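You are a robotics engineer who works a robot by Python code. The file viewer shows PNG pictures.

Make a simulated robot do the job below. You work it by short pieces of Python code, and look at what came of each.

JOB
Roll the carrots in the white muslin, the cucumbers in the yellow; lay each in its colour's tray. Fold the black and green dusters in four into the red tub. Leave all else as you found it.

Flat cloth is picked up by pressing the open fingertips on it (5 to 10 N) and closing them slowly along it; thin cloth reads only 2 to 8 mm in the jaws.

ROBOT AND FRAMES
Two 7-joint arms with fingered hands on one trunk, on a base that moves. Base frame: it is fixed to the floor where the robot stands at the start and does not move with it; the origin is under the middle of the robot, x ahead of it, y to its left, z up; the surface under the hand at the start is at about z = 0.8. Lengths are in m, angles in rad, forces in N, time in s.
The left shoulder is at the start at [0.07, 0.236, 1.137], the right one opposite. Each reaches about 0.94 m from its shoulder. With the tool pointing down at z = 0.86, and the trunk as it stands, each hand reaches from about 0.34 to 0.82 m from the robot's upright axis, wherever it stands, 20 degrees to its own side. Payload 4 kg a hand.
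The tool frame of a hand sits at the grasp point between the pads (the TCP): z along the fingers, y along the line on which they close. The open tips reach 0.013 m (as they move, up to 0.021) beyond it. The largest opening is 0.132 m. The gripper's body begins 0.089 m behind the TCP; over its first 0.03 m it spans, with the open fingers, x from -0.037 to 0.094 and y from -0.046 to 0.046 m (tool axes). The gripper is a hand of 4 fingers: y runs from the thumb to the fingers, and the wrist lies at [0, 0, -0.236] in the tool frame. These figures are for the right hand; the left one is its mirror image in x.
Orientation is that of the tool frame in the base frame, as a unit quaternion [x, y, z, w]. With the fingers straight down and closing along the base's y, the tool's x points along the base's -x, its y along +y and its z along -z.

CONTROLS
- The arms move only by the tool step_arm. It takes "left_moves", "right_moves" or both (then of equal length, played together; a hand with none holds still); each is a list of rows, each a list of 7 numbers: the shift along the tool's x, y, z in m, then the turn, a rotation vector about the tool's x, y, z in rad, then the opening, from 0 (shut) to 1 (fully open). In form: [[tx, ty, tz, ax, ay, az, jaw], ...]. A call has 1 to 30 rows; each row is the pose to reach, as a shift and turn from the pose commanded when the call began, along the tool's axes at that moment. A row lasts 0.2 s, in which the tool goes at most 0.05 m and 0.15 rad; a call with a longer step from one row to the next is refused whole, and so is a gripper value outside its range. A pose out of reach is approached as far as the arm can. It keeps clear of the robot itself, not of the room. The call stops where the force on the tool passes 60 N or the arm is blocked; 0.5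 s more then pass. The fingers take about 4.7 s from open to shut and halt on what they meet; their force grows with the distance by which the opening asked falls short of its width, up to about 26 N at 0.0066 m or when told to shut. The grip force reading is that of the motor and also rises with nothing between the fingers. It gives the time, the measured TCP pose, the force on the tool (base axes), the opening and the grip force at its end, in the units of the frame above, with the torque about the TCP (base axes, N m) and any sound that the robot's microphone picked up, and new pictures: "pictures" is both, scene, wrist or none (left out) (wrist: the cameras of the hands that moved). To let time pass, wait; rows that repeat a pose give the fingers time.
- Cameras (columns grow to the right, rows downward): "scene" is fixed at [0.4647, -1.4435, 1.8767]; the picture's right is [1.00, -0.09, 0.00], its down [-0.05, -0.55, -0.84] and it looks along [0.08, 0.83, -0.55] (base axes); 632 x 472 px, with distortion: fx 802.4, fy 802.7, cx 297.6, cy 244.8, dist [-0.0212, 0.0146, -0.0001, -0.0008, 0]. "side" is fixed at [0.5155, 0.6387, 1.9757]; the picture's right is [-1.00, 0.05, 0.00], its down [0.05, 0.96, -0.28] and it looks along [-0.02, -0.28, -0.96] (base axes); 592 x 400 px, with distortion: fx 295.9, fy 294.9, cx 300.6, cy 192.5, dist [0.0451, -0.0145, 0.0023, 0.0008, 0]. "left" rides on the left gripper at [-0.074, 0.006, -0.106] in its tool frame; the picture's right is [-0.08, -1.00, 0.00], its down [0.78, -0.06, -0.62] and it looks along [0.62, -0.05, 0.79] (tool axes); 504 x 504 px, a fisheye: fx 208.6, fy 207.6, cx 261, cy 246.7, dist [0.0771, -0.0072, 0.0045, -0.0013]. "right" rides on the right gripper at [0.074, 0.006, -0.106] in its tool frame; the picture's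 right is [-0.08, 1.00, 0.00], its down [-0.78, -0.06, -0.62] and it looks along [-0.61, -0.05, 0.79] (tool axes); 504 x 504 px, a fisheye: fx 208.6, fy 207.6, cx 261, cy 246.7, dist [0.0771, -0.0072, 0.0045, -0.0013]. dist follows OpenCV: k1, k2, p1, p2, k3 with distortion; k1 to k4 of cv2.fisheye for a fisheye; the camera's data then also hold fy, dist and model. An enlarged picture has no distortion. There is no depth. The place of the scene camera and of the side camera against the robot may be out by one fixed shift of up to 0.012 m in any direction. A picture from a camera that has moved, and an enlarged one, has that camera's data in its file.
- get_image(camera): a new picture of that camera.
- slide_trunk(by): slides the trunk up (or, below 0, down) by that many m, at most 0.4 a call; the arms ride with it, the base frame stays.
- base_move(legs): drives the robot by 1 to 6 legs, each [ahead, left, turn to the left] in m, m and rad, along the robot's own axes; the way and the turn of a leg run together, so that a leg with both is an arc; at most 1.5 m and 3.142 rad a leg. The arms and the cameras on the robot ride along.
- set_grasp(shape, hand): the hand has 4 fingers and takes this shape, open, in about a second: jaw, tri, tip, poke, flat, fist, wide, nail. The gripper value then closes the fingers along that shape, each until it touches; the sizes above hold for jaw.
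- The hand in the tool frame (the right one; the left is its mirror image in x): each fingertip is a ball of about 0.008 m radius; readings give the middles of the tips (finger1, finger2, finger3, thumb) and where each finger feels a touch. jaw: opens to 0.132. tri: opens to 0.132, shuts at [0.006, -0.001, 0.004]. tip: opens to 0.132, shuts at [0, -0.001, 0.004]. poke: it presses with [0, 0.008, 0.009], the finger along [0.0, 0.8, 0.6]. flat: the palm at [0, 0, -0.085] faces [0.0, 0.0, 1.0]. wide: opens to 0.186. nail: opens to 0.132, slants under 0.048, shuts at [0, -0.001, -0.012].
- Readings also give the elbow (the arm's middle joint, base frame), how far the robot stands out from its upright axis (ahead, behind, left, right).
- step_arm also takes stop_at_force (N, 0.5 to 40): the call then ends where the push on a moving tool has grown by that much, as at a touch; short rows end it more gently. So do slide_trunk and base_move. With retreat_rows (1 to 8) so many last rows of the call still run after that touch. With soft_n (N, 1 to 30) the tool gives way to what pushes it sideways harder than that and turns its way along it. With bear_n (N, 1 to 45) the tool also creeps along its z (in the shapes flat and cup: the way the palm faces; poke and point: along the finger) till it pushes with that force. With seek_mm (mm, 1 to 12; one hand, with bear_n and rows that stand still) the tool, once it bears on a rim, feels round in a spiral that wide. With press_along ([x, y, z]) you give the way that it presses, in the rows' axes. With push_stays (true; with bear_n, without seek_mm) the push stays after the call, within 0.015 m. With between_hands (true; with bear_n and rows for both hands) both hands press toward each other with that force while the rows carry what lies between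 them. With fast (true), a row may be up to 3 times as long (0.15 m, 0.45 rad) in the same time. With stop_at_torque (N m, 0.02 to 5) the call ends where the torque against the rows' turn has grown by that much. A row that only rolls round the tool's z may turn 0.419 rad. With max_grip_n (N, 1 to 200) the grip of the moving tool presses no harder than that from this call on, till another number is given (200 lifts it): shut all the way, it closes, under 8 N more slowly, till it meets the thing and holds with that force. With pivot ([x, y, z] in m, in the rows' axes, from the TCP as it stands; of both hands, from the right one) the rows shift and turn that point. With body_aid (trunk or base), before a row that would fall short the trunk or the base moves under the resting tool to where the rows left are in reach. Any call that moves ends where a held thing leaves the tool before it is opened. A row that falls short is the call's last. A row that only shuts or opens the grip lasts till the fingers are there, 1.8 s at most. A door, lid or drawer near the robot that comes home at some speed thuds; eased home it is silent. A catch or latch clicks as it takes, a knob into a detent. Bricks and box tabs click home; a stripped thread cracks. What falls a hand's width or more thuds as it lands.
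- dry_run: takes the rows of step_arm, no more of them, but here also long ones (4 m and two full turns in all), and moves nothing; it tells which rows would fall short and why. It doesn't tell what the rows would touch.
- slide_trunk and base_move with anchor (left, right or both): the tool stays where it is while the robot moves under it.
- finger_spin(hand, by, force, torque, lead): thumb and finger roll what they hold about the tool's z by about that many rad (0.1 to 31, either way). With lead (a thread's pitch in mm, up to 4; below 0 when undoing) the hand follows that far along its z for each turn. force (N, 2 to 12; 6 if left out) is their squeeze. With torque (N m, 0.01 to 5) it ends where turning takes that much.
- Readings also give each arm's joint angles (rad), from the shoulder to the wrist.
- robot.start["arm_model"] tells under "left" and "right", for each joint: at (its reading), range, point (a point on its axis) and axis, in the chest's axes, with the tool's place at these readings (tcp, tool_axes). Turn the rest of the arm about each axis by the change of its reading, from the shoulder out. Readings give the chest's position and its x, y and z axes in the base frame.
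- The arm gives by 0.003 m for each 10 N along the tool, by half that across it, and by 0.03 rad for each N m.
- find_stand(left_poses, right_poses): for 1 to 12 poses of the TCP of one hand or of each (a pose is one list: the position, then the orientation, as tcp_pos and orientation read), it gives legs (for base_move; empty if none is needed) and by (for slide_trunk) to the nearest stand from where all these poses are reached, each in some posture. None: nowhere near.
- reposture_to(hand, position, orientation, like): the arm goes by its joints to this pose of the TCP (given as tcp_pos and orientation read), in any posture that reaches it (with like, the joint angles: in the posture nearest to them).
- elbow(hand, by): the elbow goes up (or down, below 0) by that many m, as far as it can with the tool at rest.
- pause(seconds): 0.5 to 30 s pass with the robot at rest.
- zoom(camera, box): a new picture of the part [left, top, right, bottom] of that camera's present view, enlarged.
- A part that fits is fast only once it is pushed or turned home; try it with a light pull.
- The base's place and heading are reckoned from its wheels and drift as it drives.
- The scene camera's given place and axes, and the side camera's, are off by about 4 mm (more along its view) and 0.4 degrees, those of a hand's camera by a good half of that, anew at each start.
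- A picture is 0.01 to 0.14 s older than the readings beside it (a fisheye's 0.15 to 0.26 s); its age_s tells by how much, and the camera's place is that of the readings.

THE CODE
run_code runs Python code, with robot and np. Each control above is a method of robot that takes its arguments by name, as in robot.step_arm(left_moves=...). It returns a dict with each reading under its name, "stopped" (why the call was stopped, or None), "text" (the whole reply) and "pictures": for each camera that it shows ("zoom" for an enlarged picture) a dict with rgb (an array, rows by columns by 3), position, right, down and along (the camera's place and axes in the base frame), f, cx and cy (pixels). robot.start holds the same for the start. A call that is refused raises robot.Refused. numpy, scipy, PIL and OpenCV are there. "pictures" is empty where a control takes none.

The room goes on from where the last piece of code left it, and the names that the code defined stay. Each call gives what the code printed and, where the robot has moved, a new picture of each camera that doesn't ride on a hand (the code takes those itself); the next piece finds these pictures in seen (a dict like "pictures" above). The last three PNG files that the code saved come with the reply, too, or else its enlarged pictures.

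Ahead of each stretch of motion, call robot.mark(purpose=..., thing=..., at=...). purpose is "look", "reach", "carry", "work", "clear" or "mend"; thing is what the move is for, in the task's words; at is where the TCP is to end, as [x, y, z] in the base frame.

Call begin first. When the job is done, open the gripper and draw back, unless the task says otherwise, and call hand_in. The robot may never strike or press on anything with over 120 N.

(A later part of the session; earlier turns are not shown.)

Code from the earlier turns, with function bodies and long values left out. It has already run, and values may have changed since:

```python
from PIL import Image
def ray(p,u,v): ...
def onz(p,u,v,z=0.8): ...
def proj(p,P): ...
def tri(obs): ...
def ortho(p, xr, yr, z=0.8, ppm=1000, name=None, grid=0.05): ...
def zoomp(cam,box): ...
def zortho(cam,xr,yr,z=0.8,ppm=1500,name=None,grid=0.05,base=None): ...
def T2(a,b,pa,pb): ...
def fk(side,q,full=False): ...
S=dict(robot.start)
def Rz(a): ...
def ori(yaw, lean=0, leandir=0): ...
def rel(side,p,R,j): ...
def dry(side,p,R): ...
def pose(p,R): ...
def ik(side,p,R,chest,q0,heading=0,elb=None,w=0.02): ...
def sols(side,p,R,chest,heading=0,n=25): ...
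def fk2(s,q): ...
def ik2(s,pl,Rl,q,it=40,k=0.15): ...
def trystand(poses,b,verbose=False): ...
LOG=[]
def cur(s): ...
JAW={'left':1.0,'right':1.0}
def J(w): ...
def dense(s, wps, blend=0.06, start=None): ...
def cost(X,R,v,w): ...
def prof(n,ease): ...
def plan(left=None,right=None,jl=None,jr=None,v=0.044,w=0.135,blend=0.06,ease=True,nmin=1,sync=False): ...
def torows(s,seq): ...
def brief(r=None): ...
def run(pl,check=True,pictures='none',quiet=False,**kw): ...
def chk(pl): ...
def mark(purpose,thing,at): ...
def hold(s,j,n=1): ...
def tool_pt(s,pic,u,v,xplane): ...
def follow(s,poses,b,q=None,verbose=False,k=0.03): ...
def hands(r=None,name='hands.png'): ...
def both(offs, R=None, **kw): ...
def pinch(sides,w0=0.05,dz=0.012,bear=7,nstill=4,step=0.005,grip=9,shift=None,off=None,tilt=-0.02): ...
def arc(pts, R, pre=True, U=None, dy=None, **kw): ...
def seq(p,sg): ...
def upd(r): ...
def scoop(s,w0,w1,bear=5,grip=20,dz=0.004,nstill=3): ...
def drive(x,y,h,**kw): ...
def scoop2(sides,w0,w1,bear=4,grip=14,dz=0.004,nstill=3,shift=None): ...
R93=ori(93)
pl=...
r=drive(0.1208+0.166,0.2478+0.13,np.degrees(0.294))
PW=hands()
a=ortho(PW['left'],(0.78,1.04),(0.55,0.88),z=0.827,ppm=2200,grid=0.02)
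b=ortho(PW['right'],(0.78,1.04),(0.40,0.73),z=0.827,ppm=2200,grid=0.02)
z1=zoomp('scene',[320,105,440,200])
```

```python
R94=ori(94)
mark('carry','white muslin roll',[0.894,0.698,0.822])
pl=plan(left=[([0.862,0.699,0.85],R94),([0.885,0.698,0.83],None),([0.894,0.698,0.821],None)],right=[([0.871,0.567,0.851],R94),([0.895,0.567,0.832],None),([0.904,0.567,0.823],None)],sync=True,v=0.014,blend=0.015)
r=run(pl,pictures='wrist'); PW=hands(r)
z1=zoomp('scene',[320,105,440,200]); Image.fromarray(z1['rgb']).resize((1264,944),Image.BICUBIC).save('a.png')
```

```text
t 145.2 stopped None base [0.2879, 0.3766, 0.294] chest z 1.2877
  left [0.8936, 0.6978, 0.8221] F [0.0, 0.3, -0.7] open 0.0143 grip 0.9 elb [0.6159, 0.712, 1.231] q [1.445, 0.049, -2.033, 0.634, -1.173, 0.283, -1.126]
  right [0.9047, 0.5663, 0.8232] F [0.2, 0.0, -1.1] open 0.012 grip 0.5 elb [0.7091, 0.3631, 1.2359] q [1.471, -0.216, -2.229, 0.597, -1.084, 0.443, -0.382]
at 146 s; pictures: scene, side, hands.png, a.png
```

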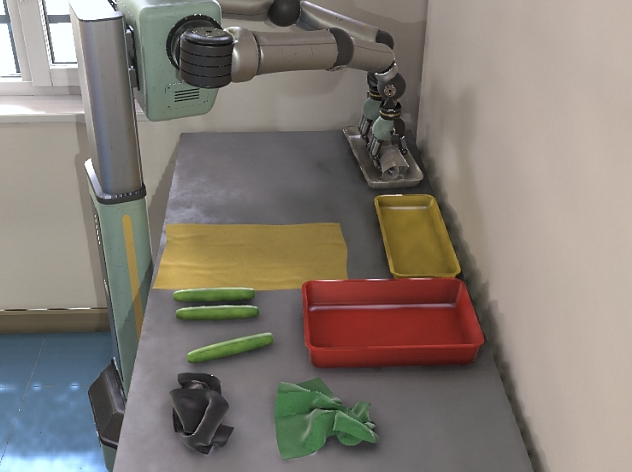

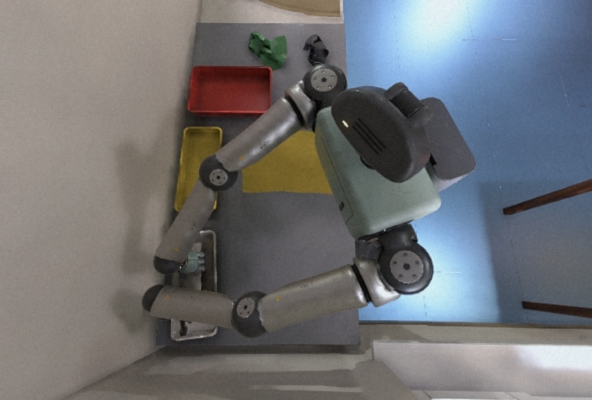

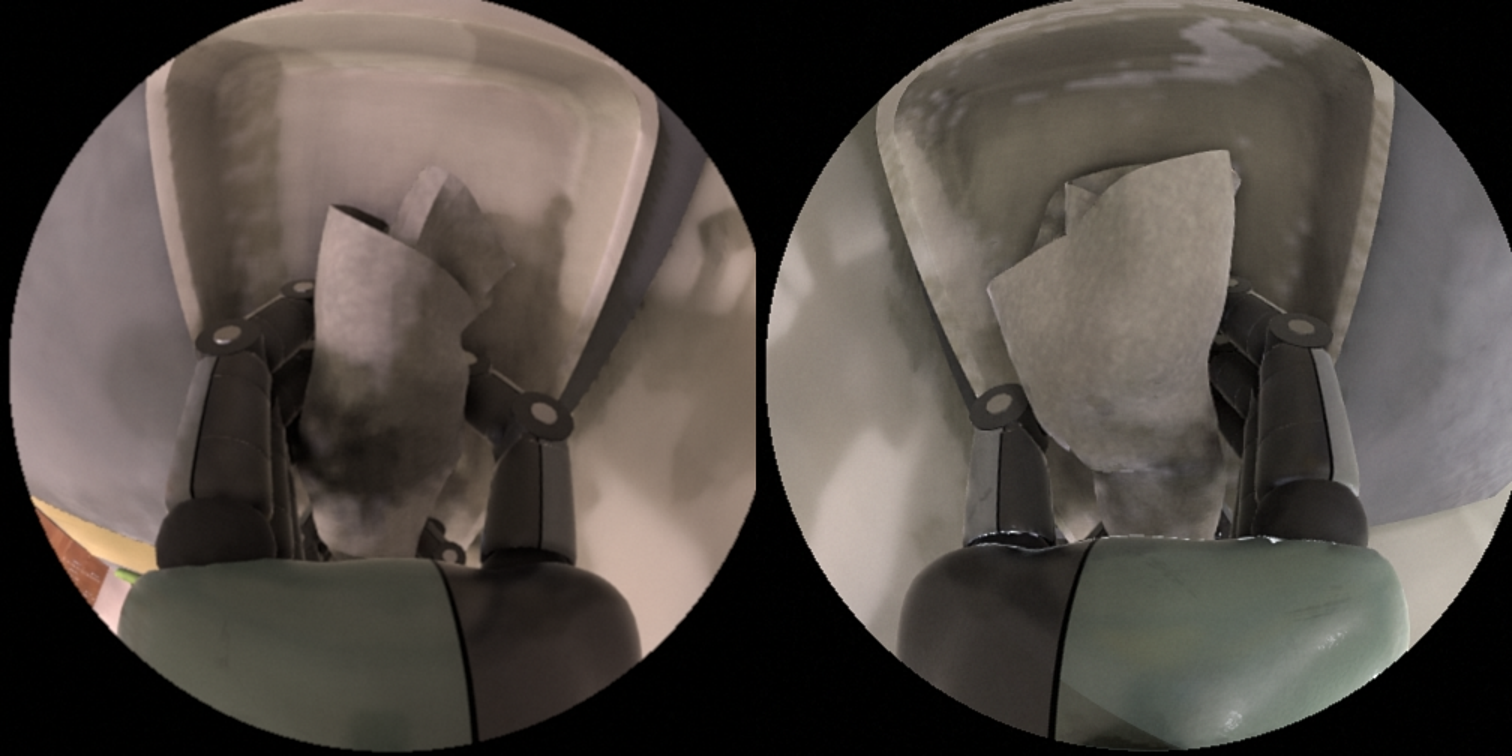

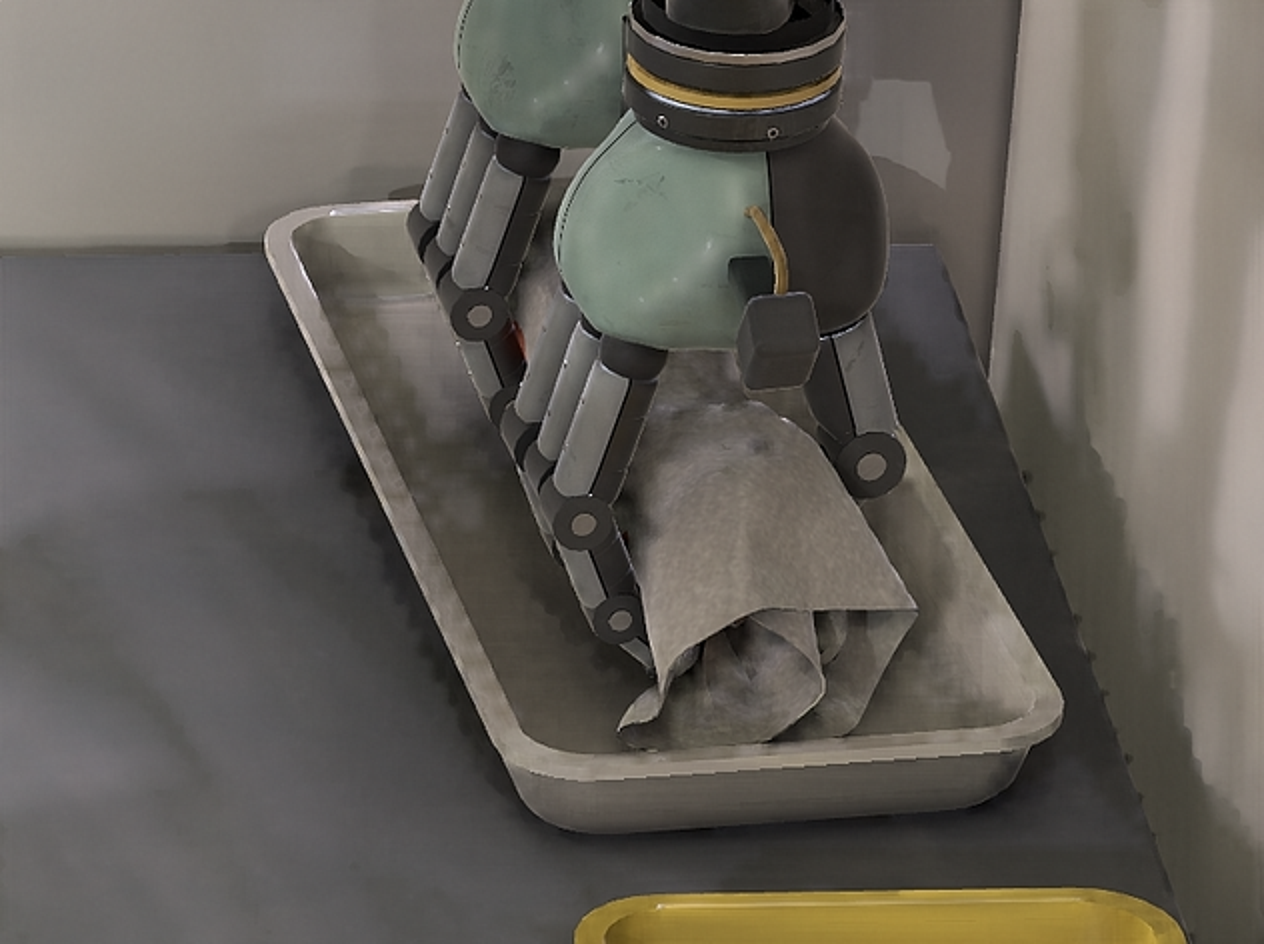

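```python
mark('clear','white muslin roll',[0.89,0.695,0.90])
def release(sides,w0,w1,dz0=-0.001,up=(0.01,0.03,0.058,0.078),wend=None):
    pl={}
    for s in sides:
        p,R=cur(s); p=p+[0,0,dz0]; n=int(np.ceil((w1-w0)/0.0055))
        pl[s]=[(p,R,J(w0+(w1-w0)*k/n)) for k in range(1,n+1)]+[(p+[0,0,u],R,J(wend or w1)) for u in up]
    return pl
r=run(release(['left','right'],0.014,0.08,wend=0.085),pictures='wrist'); PW=hands(r)
z1=zoomp('scene',[320,105,440,200]); Image.fromarray(z1['rgb']).resize((1264,944),Image.BICUBIC).save('a.png')
```

```text
t 153.1 stopped None base [0.2879, 0.3766, 0.294] chest z 1.2878
  left [0.8933, 0.6968, 0.8978] F [-0.1, 0.3, 0.3] open 0.0823 grip 0.1 elb [0.6118, 0.739, 1.28] q [1.581, 0.129, -1.957, 0.813, -1.286, 0.26, -1.08]
  right [0.9044, 0.567, 0.8999] F [0.1, 0.0, -0.5] open 0.0829 grip 0.0 elb [0.7249, 0.343, 1.2911] q [1.627, -0.14, -2.119, 0.778, -1.194, 0.422, -0.358]
at 153 s; pictures: scene, side, hands.png, a.png
```

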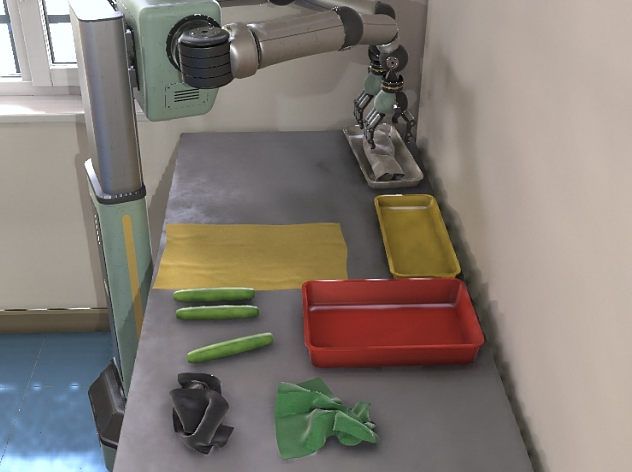

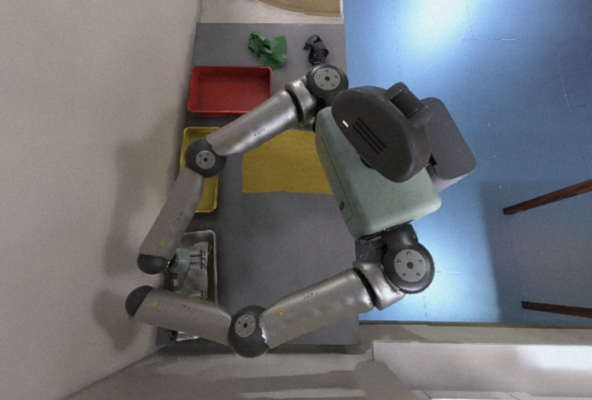

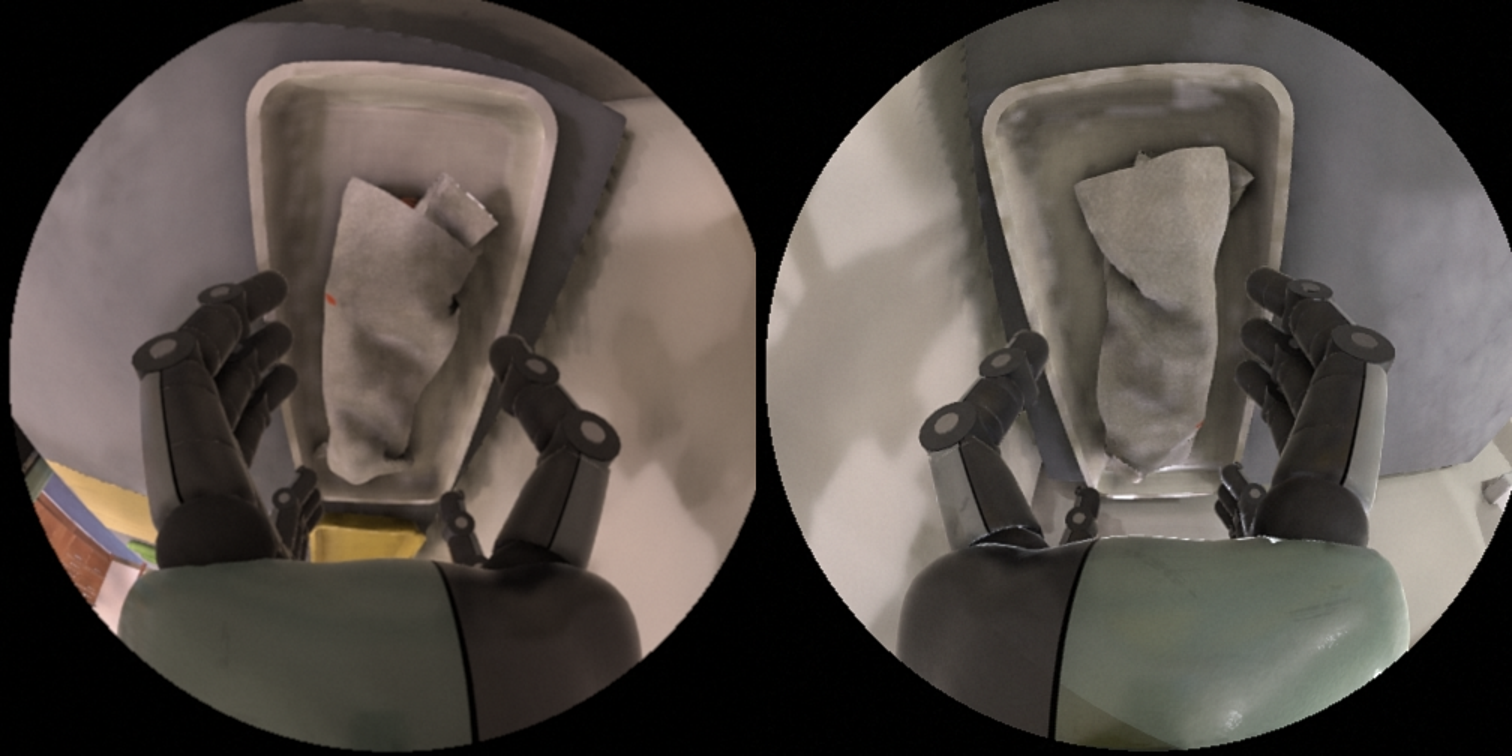

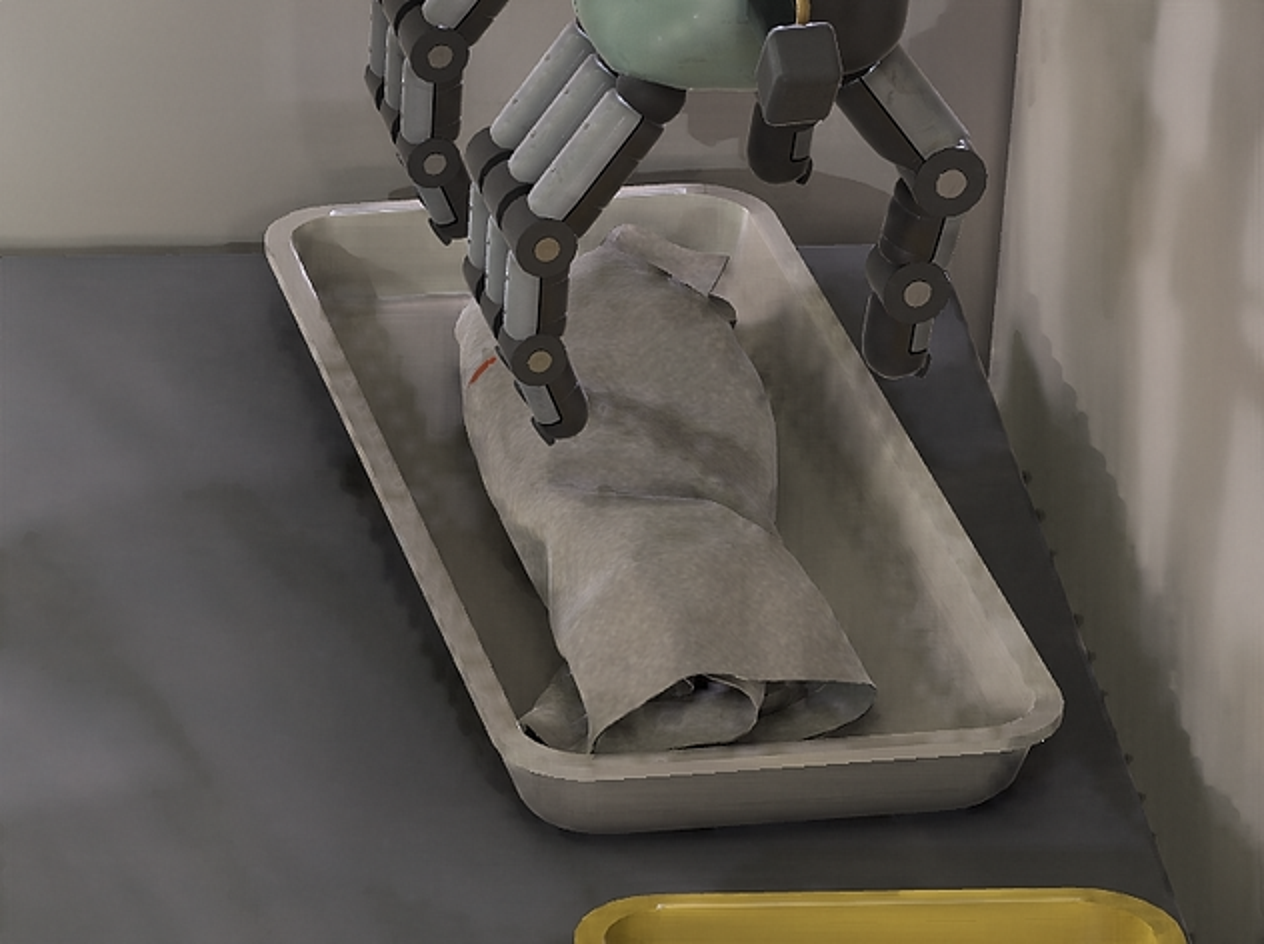

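```python
za=zoomp('left',[200,90,350,240]); zb_=zoomp('right',[195,80,345,230])
Image.fromarray(np.hstack([za['rgb'],zb_['rgb']])).resize((1512,756),Image.BICUBIC).save('a.png')
a=ortho(PW['left'],(0.80,1.0),(0.55,0.84),z=0.825,ppm=2500,grid=0.02); b=ortho(PW['right'],(0.80,1.0),(0.42,0.71),z=0.825,ppm=2500,grid=0.02)
Image.fromarray(np.hstack([a,b])).save('h_o.png')
```

```text
at 153 s; pictures: a.png, h_o.png
```

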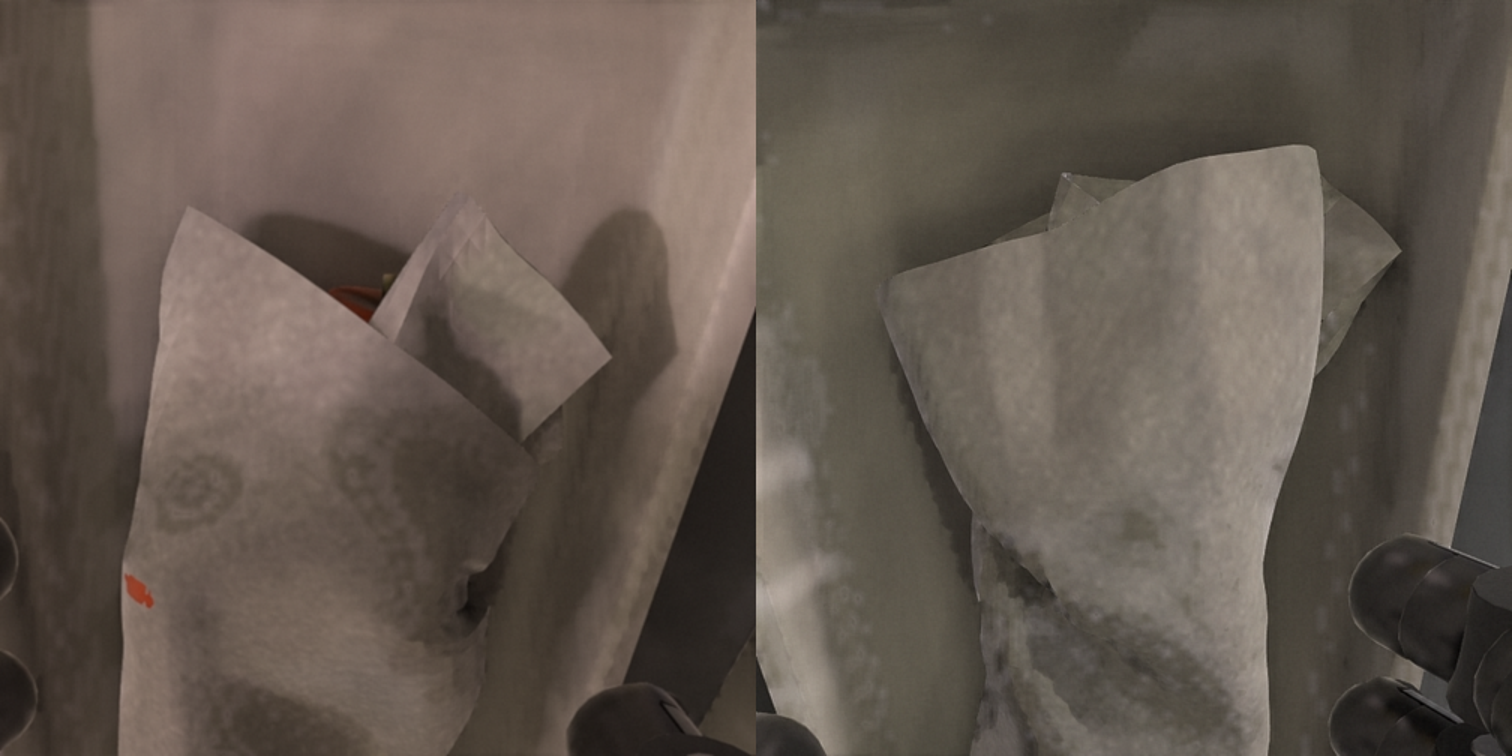

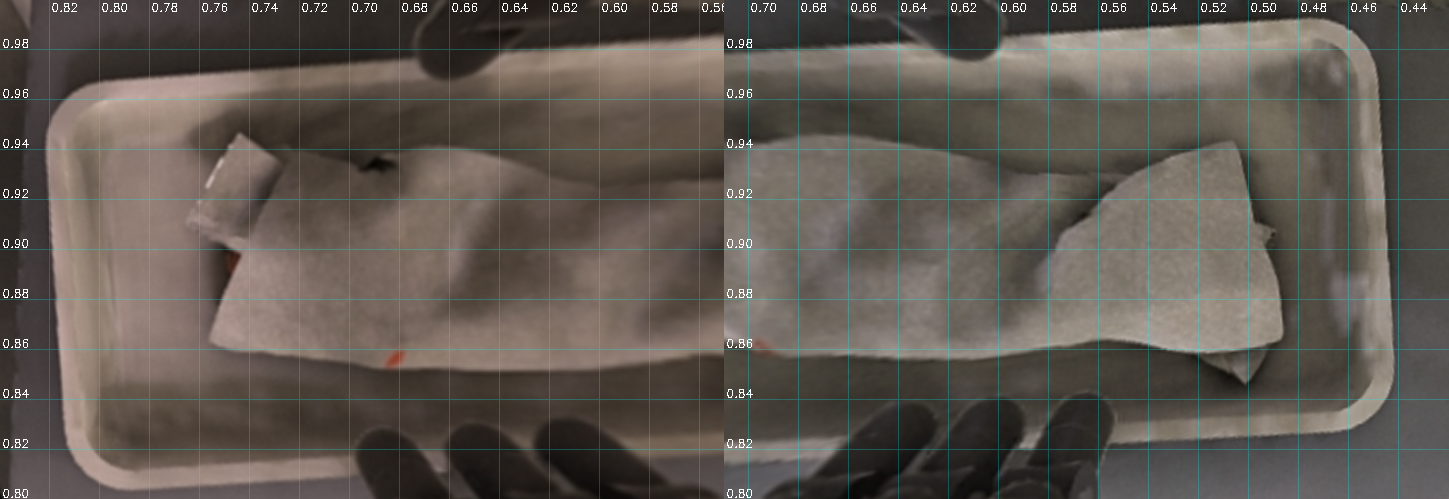

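```python
mark('reach','cucumbers',[0.754,0.118,0.95])
r=upd(robot.slide_trunk(by=0.05))
r=drive(0.11,0.16,-4)
PW=hands()
zt=zoomp('scene',[320,105,440,200]); Image.fromarray(zt['rgb']).resize((1264,944),Image.BICUBIC).save('a.png')
zortho('scene',(0.25,0.78),(-0.26,0.34),ppm=1700,name='c_o.png',z=0.815,grid=0.02);
```

```text
t 156.9 stopped None base [0.1155, 0.1619, -0.061] chest z 1.3376
  left [0.7924, 0.2492, 0.948] F [-0.3, 0.5, 0.3] open 0.0823 grip 0.1 elb [0.5439, 0.386, 1.3302] q [1.585, 0.126, -1.97, 0.812, -1.281, 0.276, -1.075]
  right [0.7574, 0.1236, 0.9503] F [-0.2, 0.2, -0.7] open 0.0829 grip 0.0 elb [0.5118, -0.0241, 1.3429] q [1.635, -0.138, -2.135, 0.794, -1.178, 0.435, -0.34]
at 157 s; pictures: scene, side, hands.png, a.png, c_o.png
```

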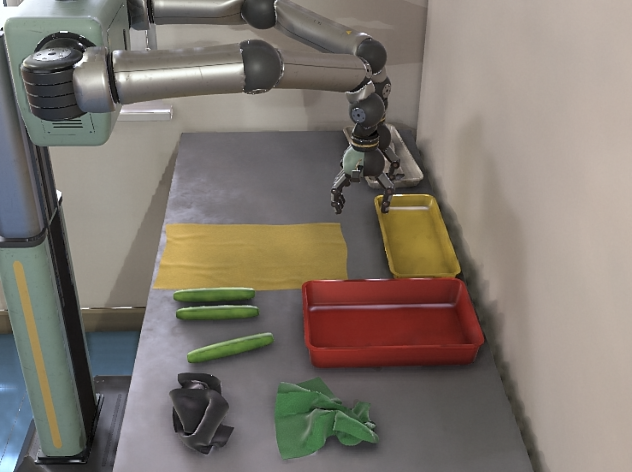

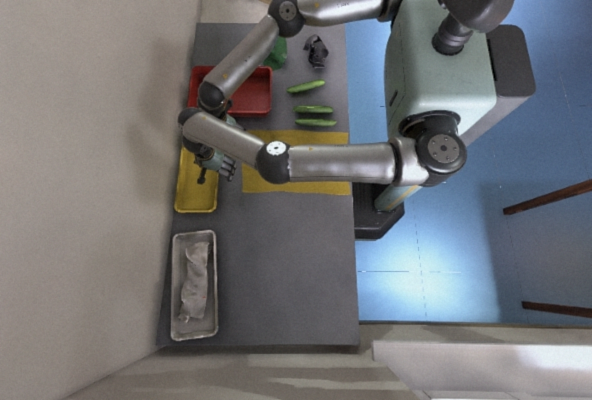

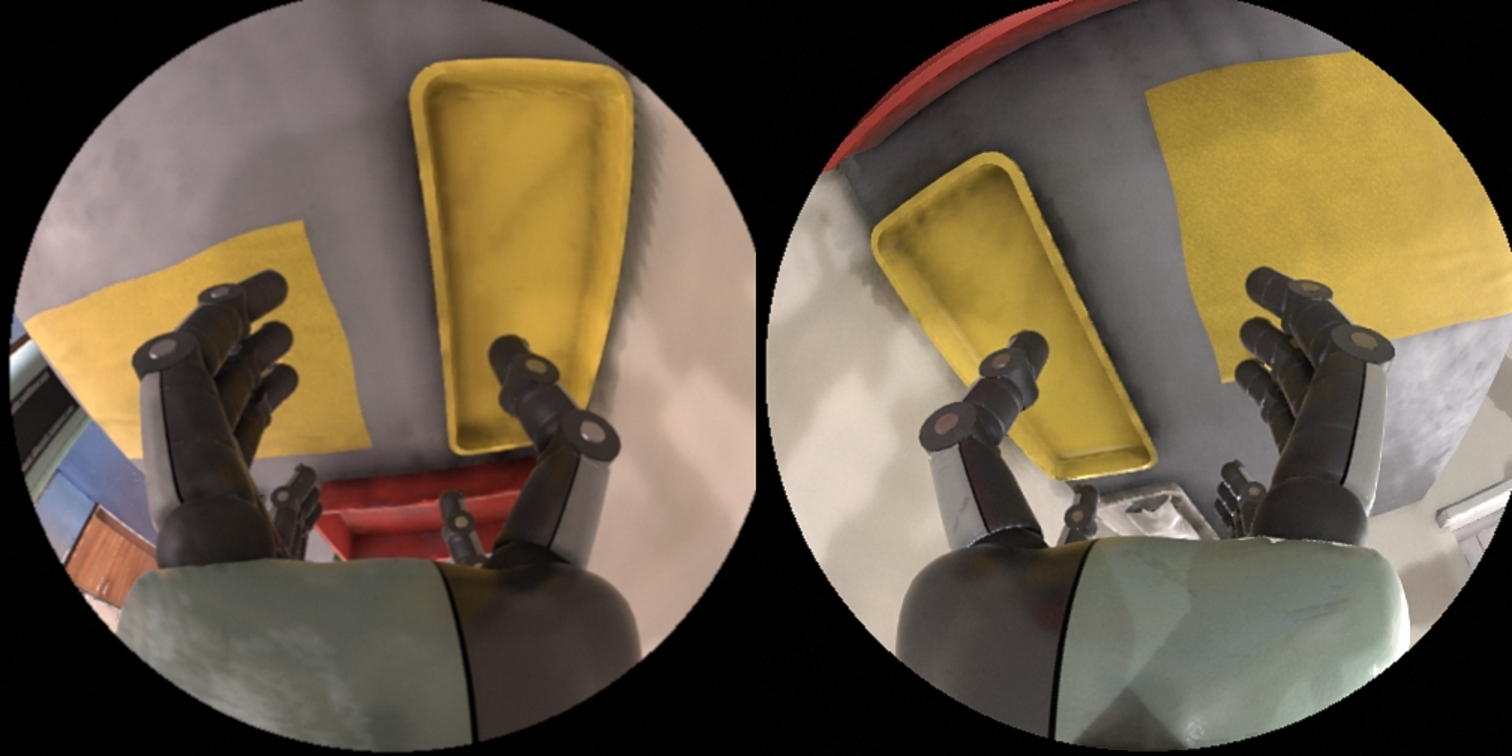

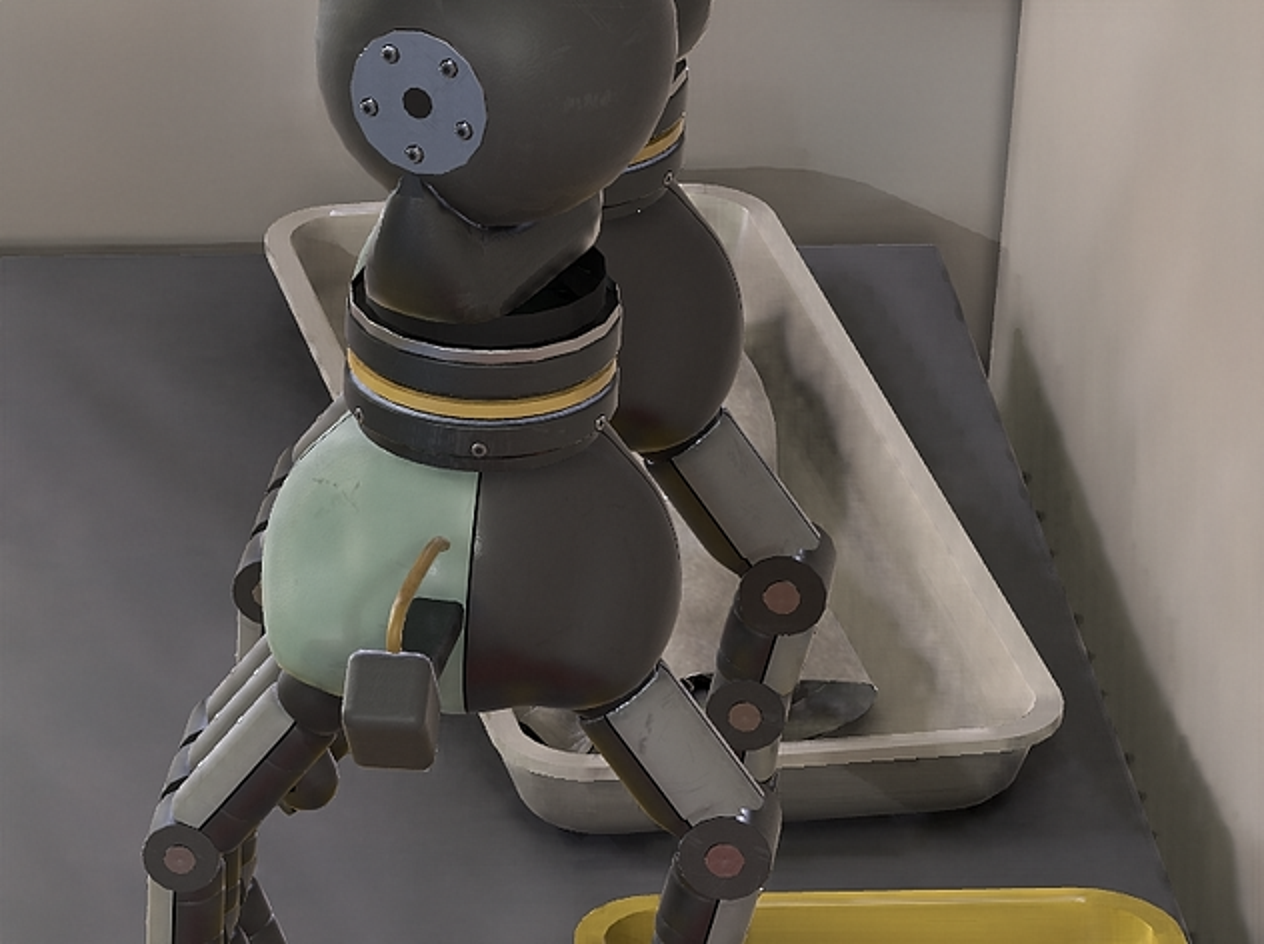

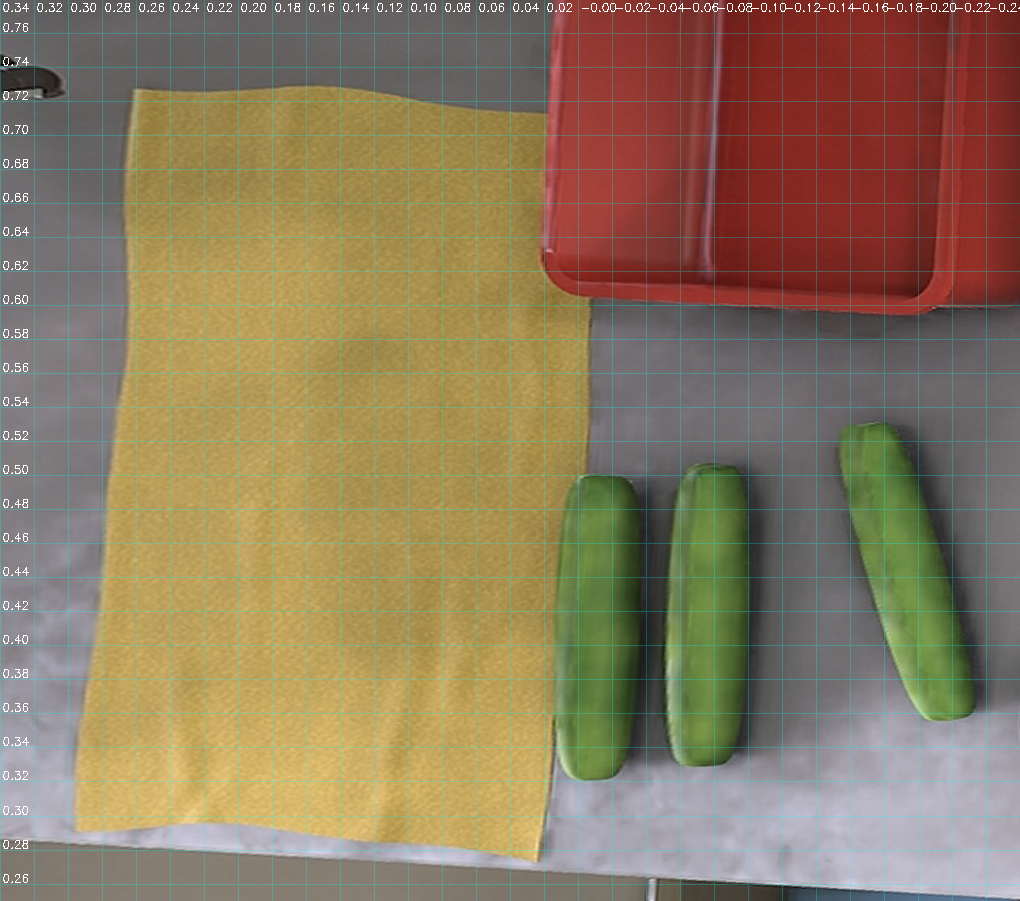

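```python
RY=ori(85.5)
mark('reach','cucumbers',[0.412,-0.014,0.87])
pl=plan(right=[([0.45,-0.005,0.915],ori(0)),([0.412,-0.014,0.87],ori(-2))],left=[([0.73,0.29,0.92],RY)],jr=J(0.046),jl=J(0.05),blend=0.04)
r=run(pl,pictures='wrist')
ortho(r['pictures']['right'],(0.30,0.56),(-0.24,0.08),z=0.815,ppm=2500,grid=0.02,name='h_o.png');
```

```text
t 160.5 stopped None base [0.1155, 0.162, -0.061] chest z 1.3375
  left [0.7308, 0.2908, 0.9201] F [0.0, 0.2, 0.6] open 0.0501 grip 0.0 elb [0.5331, 0.478, 1.3279] q [1.574, 0.393, -1.93, 1.271, -1.225, 0.101, -0.693]
  right [0.4125, -0.0141, 0.8693] F [-0.1, 0.2, -0.1] open 0.0464 grip 0.0 elb [0.45, -0.2761, 1.286] q [1.447, 0.628, -2.065, 2.286, -1.185, -0.443, 1.569]
at 161 s; pictures: scene, side, h_o.png
```

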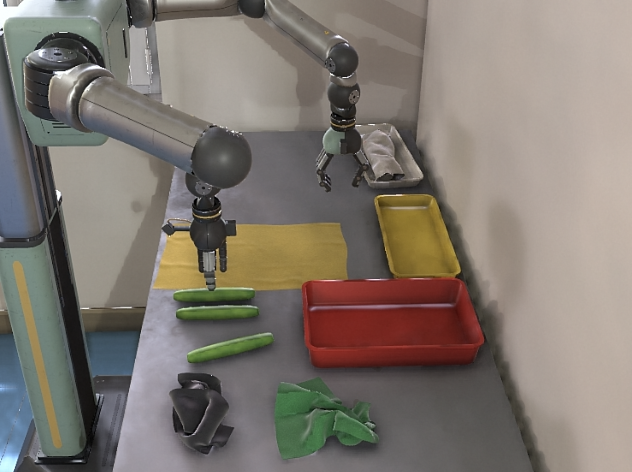

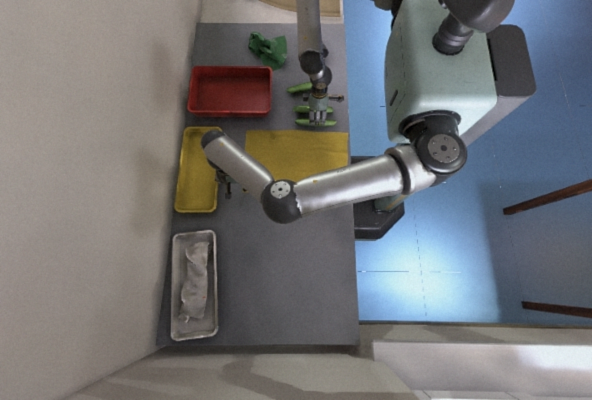

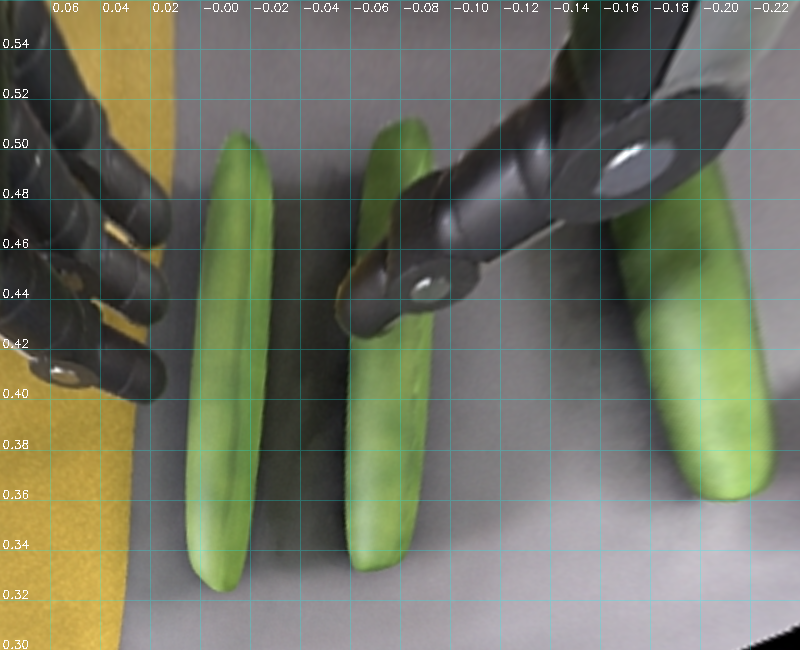

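```python
def pickplace(s,src,yaw,dst,Rd,thing,zg=0.8175,zp=0.819):
    mark('reach',thing,[*src,zg])
    r=run(plan(**{s:[([*src,zg],ori(yaw))],'j'+s[0]:J(0.043)},v=0.022),quiet=True)
    r=run({s:hold(s,0.0,1)},max_grip_n=9,check=False)
    if not 0.02<S[s+'_opening']<0.034: raise RuntimeError('grip')
    mark('carry',thing,[*dst,zp])
    r=run(plan(**{s:[([src[0],src[1],0.885],ori(yaw+6)),([dst[0],dst[1],0.885],Rd),([*dst,zp],None)]},blend=0.04))
    if r['stopped']: raise RuntimeError('stopped')
    p,R=cur(s); mark('clear',thing,[*dst,0.88])
    dz=0.0015 if S[s+'_ft_force'][2]<0 else 0
    return run({s:[(p-[0,0,dz],R,J(0.033)),(p-[0,0,dz],R,J(0.04))]},quiet=True,check=False)
r=pickplace('right',(0.412,-0.0115),-2.8,(0.621,0.149),RY,'cucumbers')
mark('reach','cucumbers',[0.42,-0.076,0.865])
r=run(plan(right=[([0.621,0.149,0.885],None),([0.425,-0.07,0.885],ori(-3)),([0.42,-0.076,0.865],None)],jr=lambda f:J(0.04 if f<0.2 else 0.046),blend=0.03),pictures='wrist')
ortho(r['pictures']['right'],(0.30,0.56),(-0.26,0.06),z=0.815,ppm=2500,grid=0.02,name='h_o.png');
```

```text
t 163.5 stopped None base [0.1155, 0.162, -0.061] chest z 1.3375
  left [0.7307, 0.2906, 0.92] F [0.2, 0.1, 0.7] open 0.0501 grip 0.1 elb [0.5331, 0.4781, 1.328] q [1.573, 0.393, -1.93, 1.272, -1.225, 0.101, -0.691]
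  right [0.4121, -0.0125, 0.8168] F [-0.3, 0.1, -0.5] open 0.0241 grip 8.9 elb [0.4449, -0.2689, 1.25] q [1.326, 0.604, -2.098, 2.155, -1.096, -0.531, 1.464]
t 167.1 stopped None base [0.1155, 0.162, -0.061] chest z 1.3377
  left [0.7306, 0.2917, 0.9202] F [0.3, 0.3, 0.2] open 0.0501 grip 0.1 elb [0.533, 0.4791, 1.328] q [1.574, 0.394, -1.93, 1.276, -1.223, 0.099, -0.689]
  right [0.6216, 0.1501, 0.8195] F [-0.1, 0.4, -1.3] open 0.0241 grip 8.6 elb [0.5119, -0.0672, 1.2841] q [1.464, -0.014, -2.126, 1.292, -1.009, 0.037, -0.199]
t 172.6 stopped None base [0.1155, 0.162, -0.061] chest z 1.3369
  left [0.7306, 0.2908, 0.9203] F [-0.1, 0.3, 0.3] open 0.0501 grip 0.0 elb [0.5332, 0.4779, 1.3272] q [1.574, 0.393, -1.93, 1.272, -1.225, 0.103, -0.691]
  right [0.4208, -0.0767, 0.865] F [-0.1, 0.1, -0.6] open 0.0451 grip 0.1 elb [0.4011, -0.3341, 1.2959] q [1.468, 0.845, -2.098, 2.279, -1.134, -0.438, 1.344]
at 173 s; pictures: scene, side, h_o.png
```

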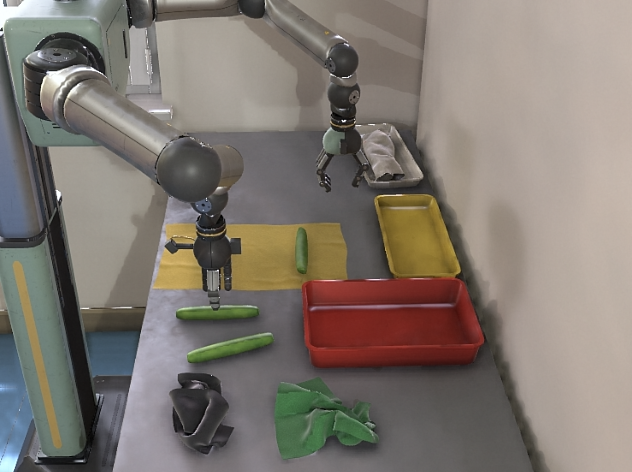

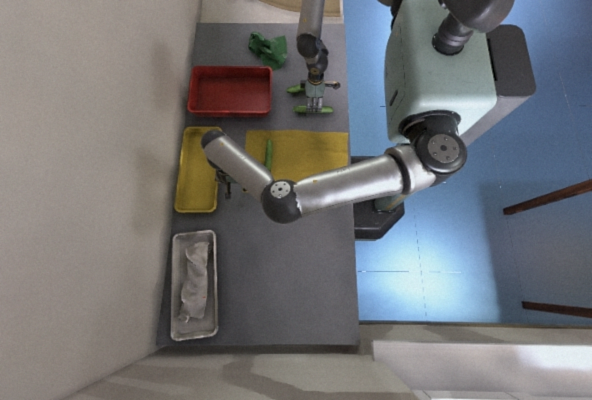

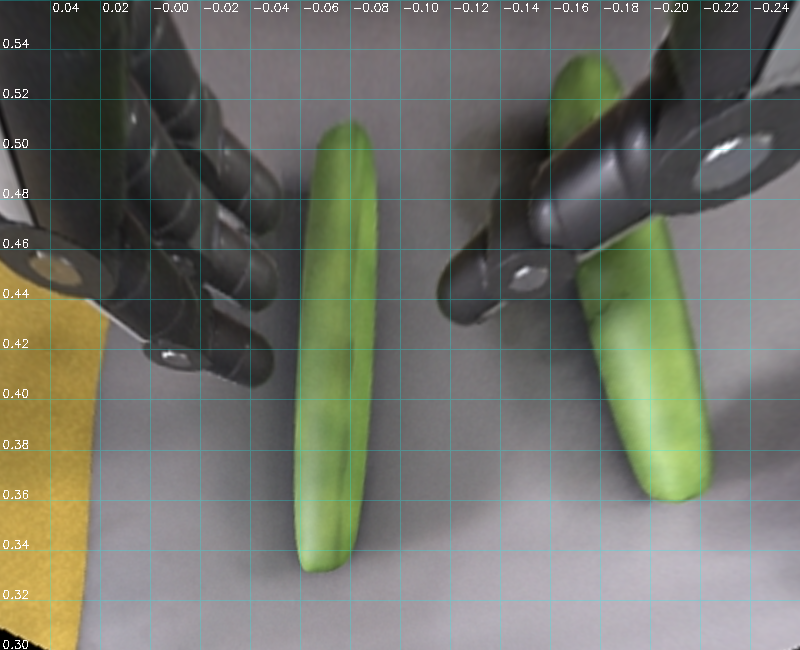

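```python
r=pickplace('right',(0.42,-0.0745),-3,(0.566,0.153),RY,'cucumbers',zp=0.8185)
mark('reach','cucumbers',[0.447,-0.191,0.865])
r=run(plan(right=[([0.566,0.153,0.885],None),([0.45,-0.18,0.885],ori(11.5)),([0.447,-0.191,0.865],None)],jr=lambda f:J(0.04 if f<0.2 else 0.046),blend=0.03),pictures='wrist')
ortho(r['pictures']['right'],(0.30,0.58),(-0.40,-0.08),z=0.815,ppm=2500,grid=0.02,name='h_o.png');
Image.fromarray(r['pictures']['right']['rgb']).resize((1008,1008),Image.BICUBIC).save('hands.png')
```

```text
t 175.3 stopped None base [0.1155, 0.162, -0.061] chest z 1.3369
  left [0.7305, 0.2906, 0.9203] F [-0.1, 0.2, 0.2] open 0.0501 grip 0.0 elb [0.533, 0.4781, 1.327] q [1.574, 0.393, -1.93, 1.272, -1.225, 0.103, -0.691]
  right [0.4199, -0.0738, 0.8165] F [-0.2, 0.3, -0.3] open 0.0241 grip 8.7 elb [0.3992, -0.3279, 1.265] q [1.347, 0.824, -2.119, 2.168, -1.018, -0.517, 1.234]
t 178.7 stopped None base [0.1155, 0.162, -0.061] chest z 1.3375
  left [0.7309, 0.2915, 0.9202] F [0.1, 0.4, 0.3] open 0.0501 grip 0.1 elb [0.5329, 0.479, 1.3281] q [1.574, 0.394, -1.93, 1.276, -1.225, 0.099, -0.689]
  right [0.5667, 0.1535, 0.8173] F [-0.6, 0.0, 0.8] open 0.0238 grip 9.2 elb [0.5111, -0.0811, 1.28] q [1.449, 0.03, -2.098, 1.492, -1.037, -0.086, -0.079]
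t 184.7 stopped None base [0.1155, 0.162, -0.061] chest z 1.3368
  left [0.7307, 0.2901, 0.9203] F [0.1, 0.3, 0.2] open 0.0501 grip 0.1 elb [0.533, 0.478, 1.3268] q [1.574, 0.393, -1.93, 1.271, -1.225, 0.103, -0.693]
  right [0.4465, -0.1913, 0.8645] F [0.1, 0.4, -0.3] open 0.0457 grip 0.1 elb [0.306, -0.3971, 1.3172] q [1.552, 1.178, -2.147, 2.152, -1.058, -0.318, 0.634]
at 185 s; pictures: scene, side, h_o.png, hands.png
```

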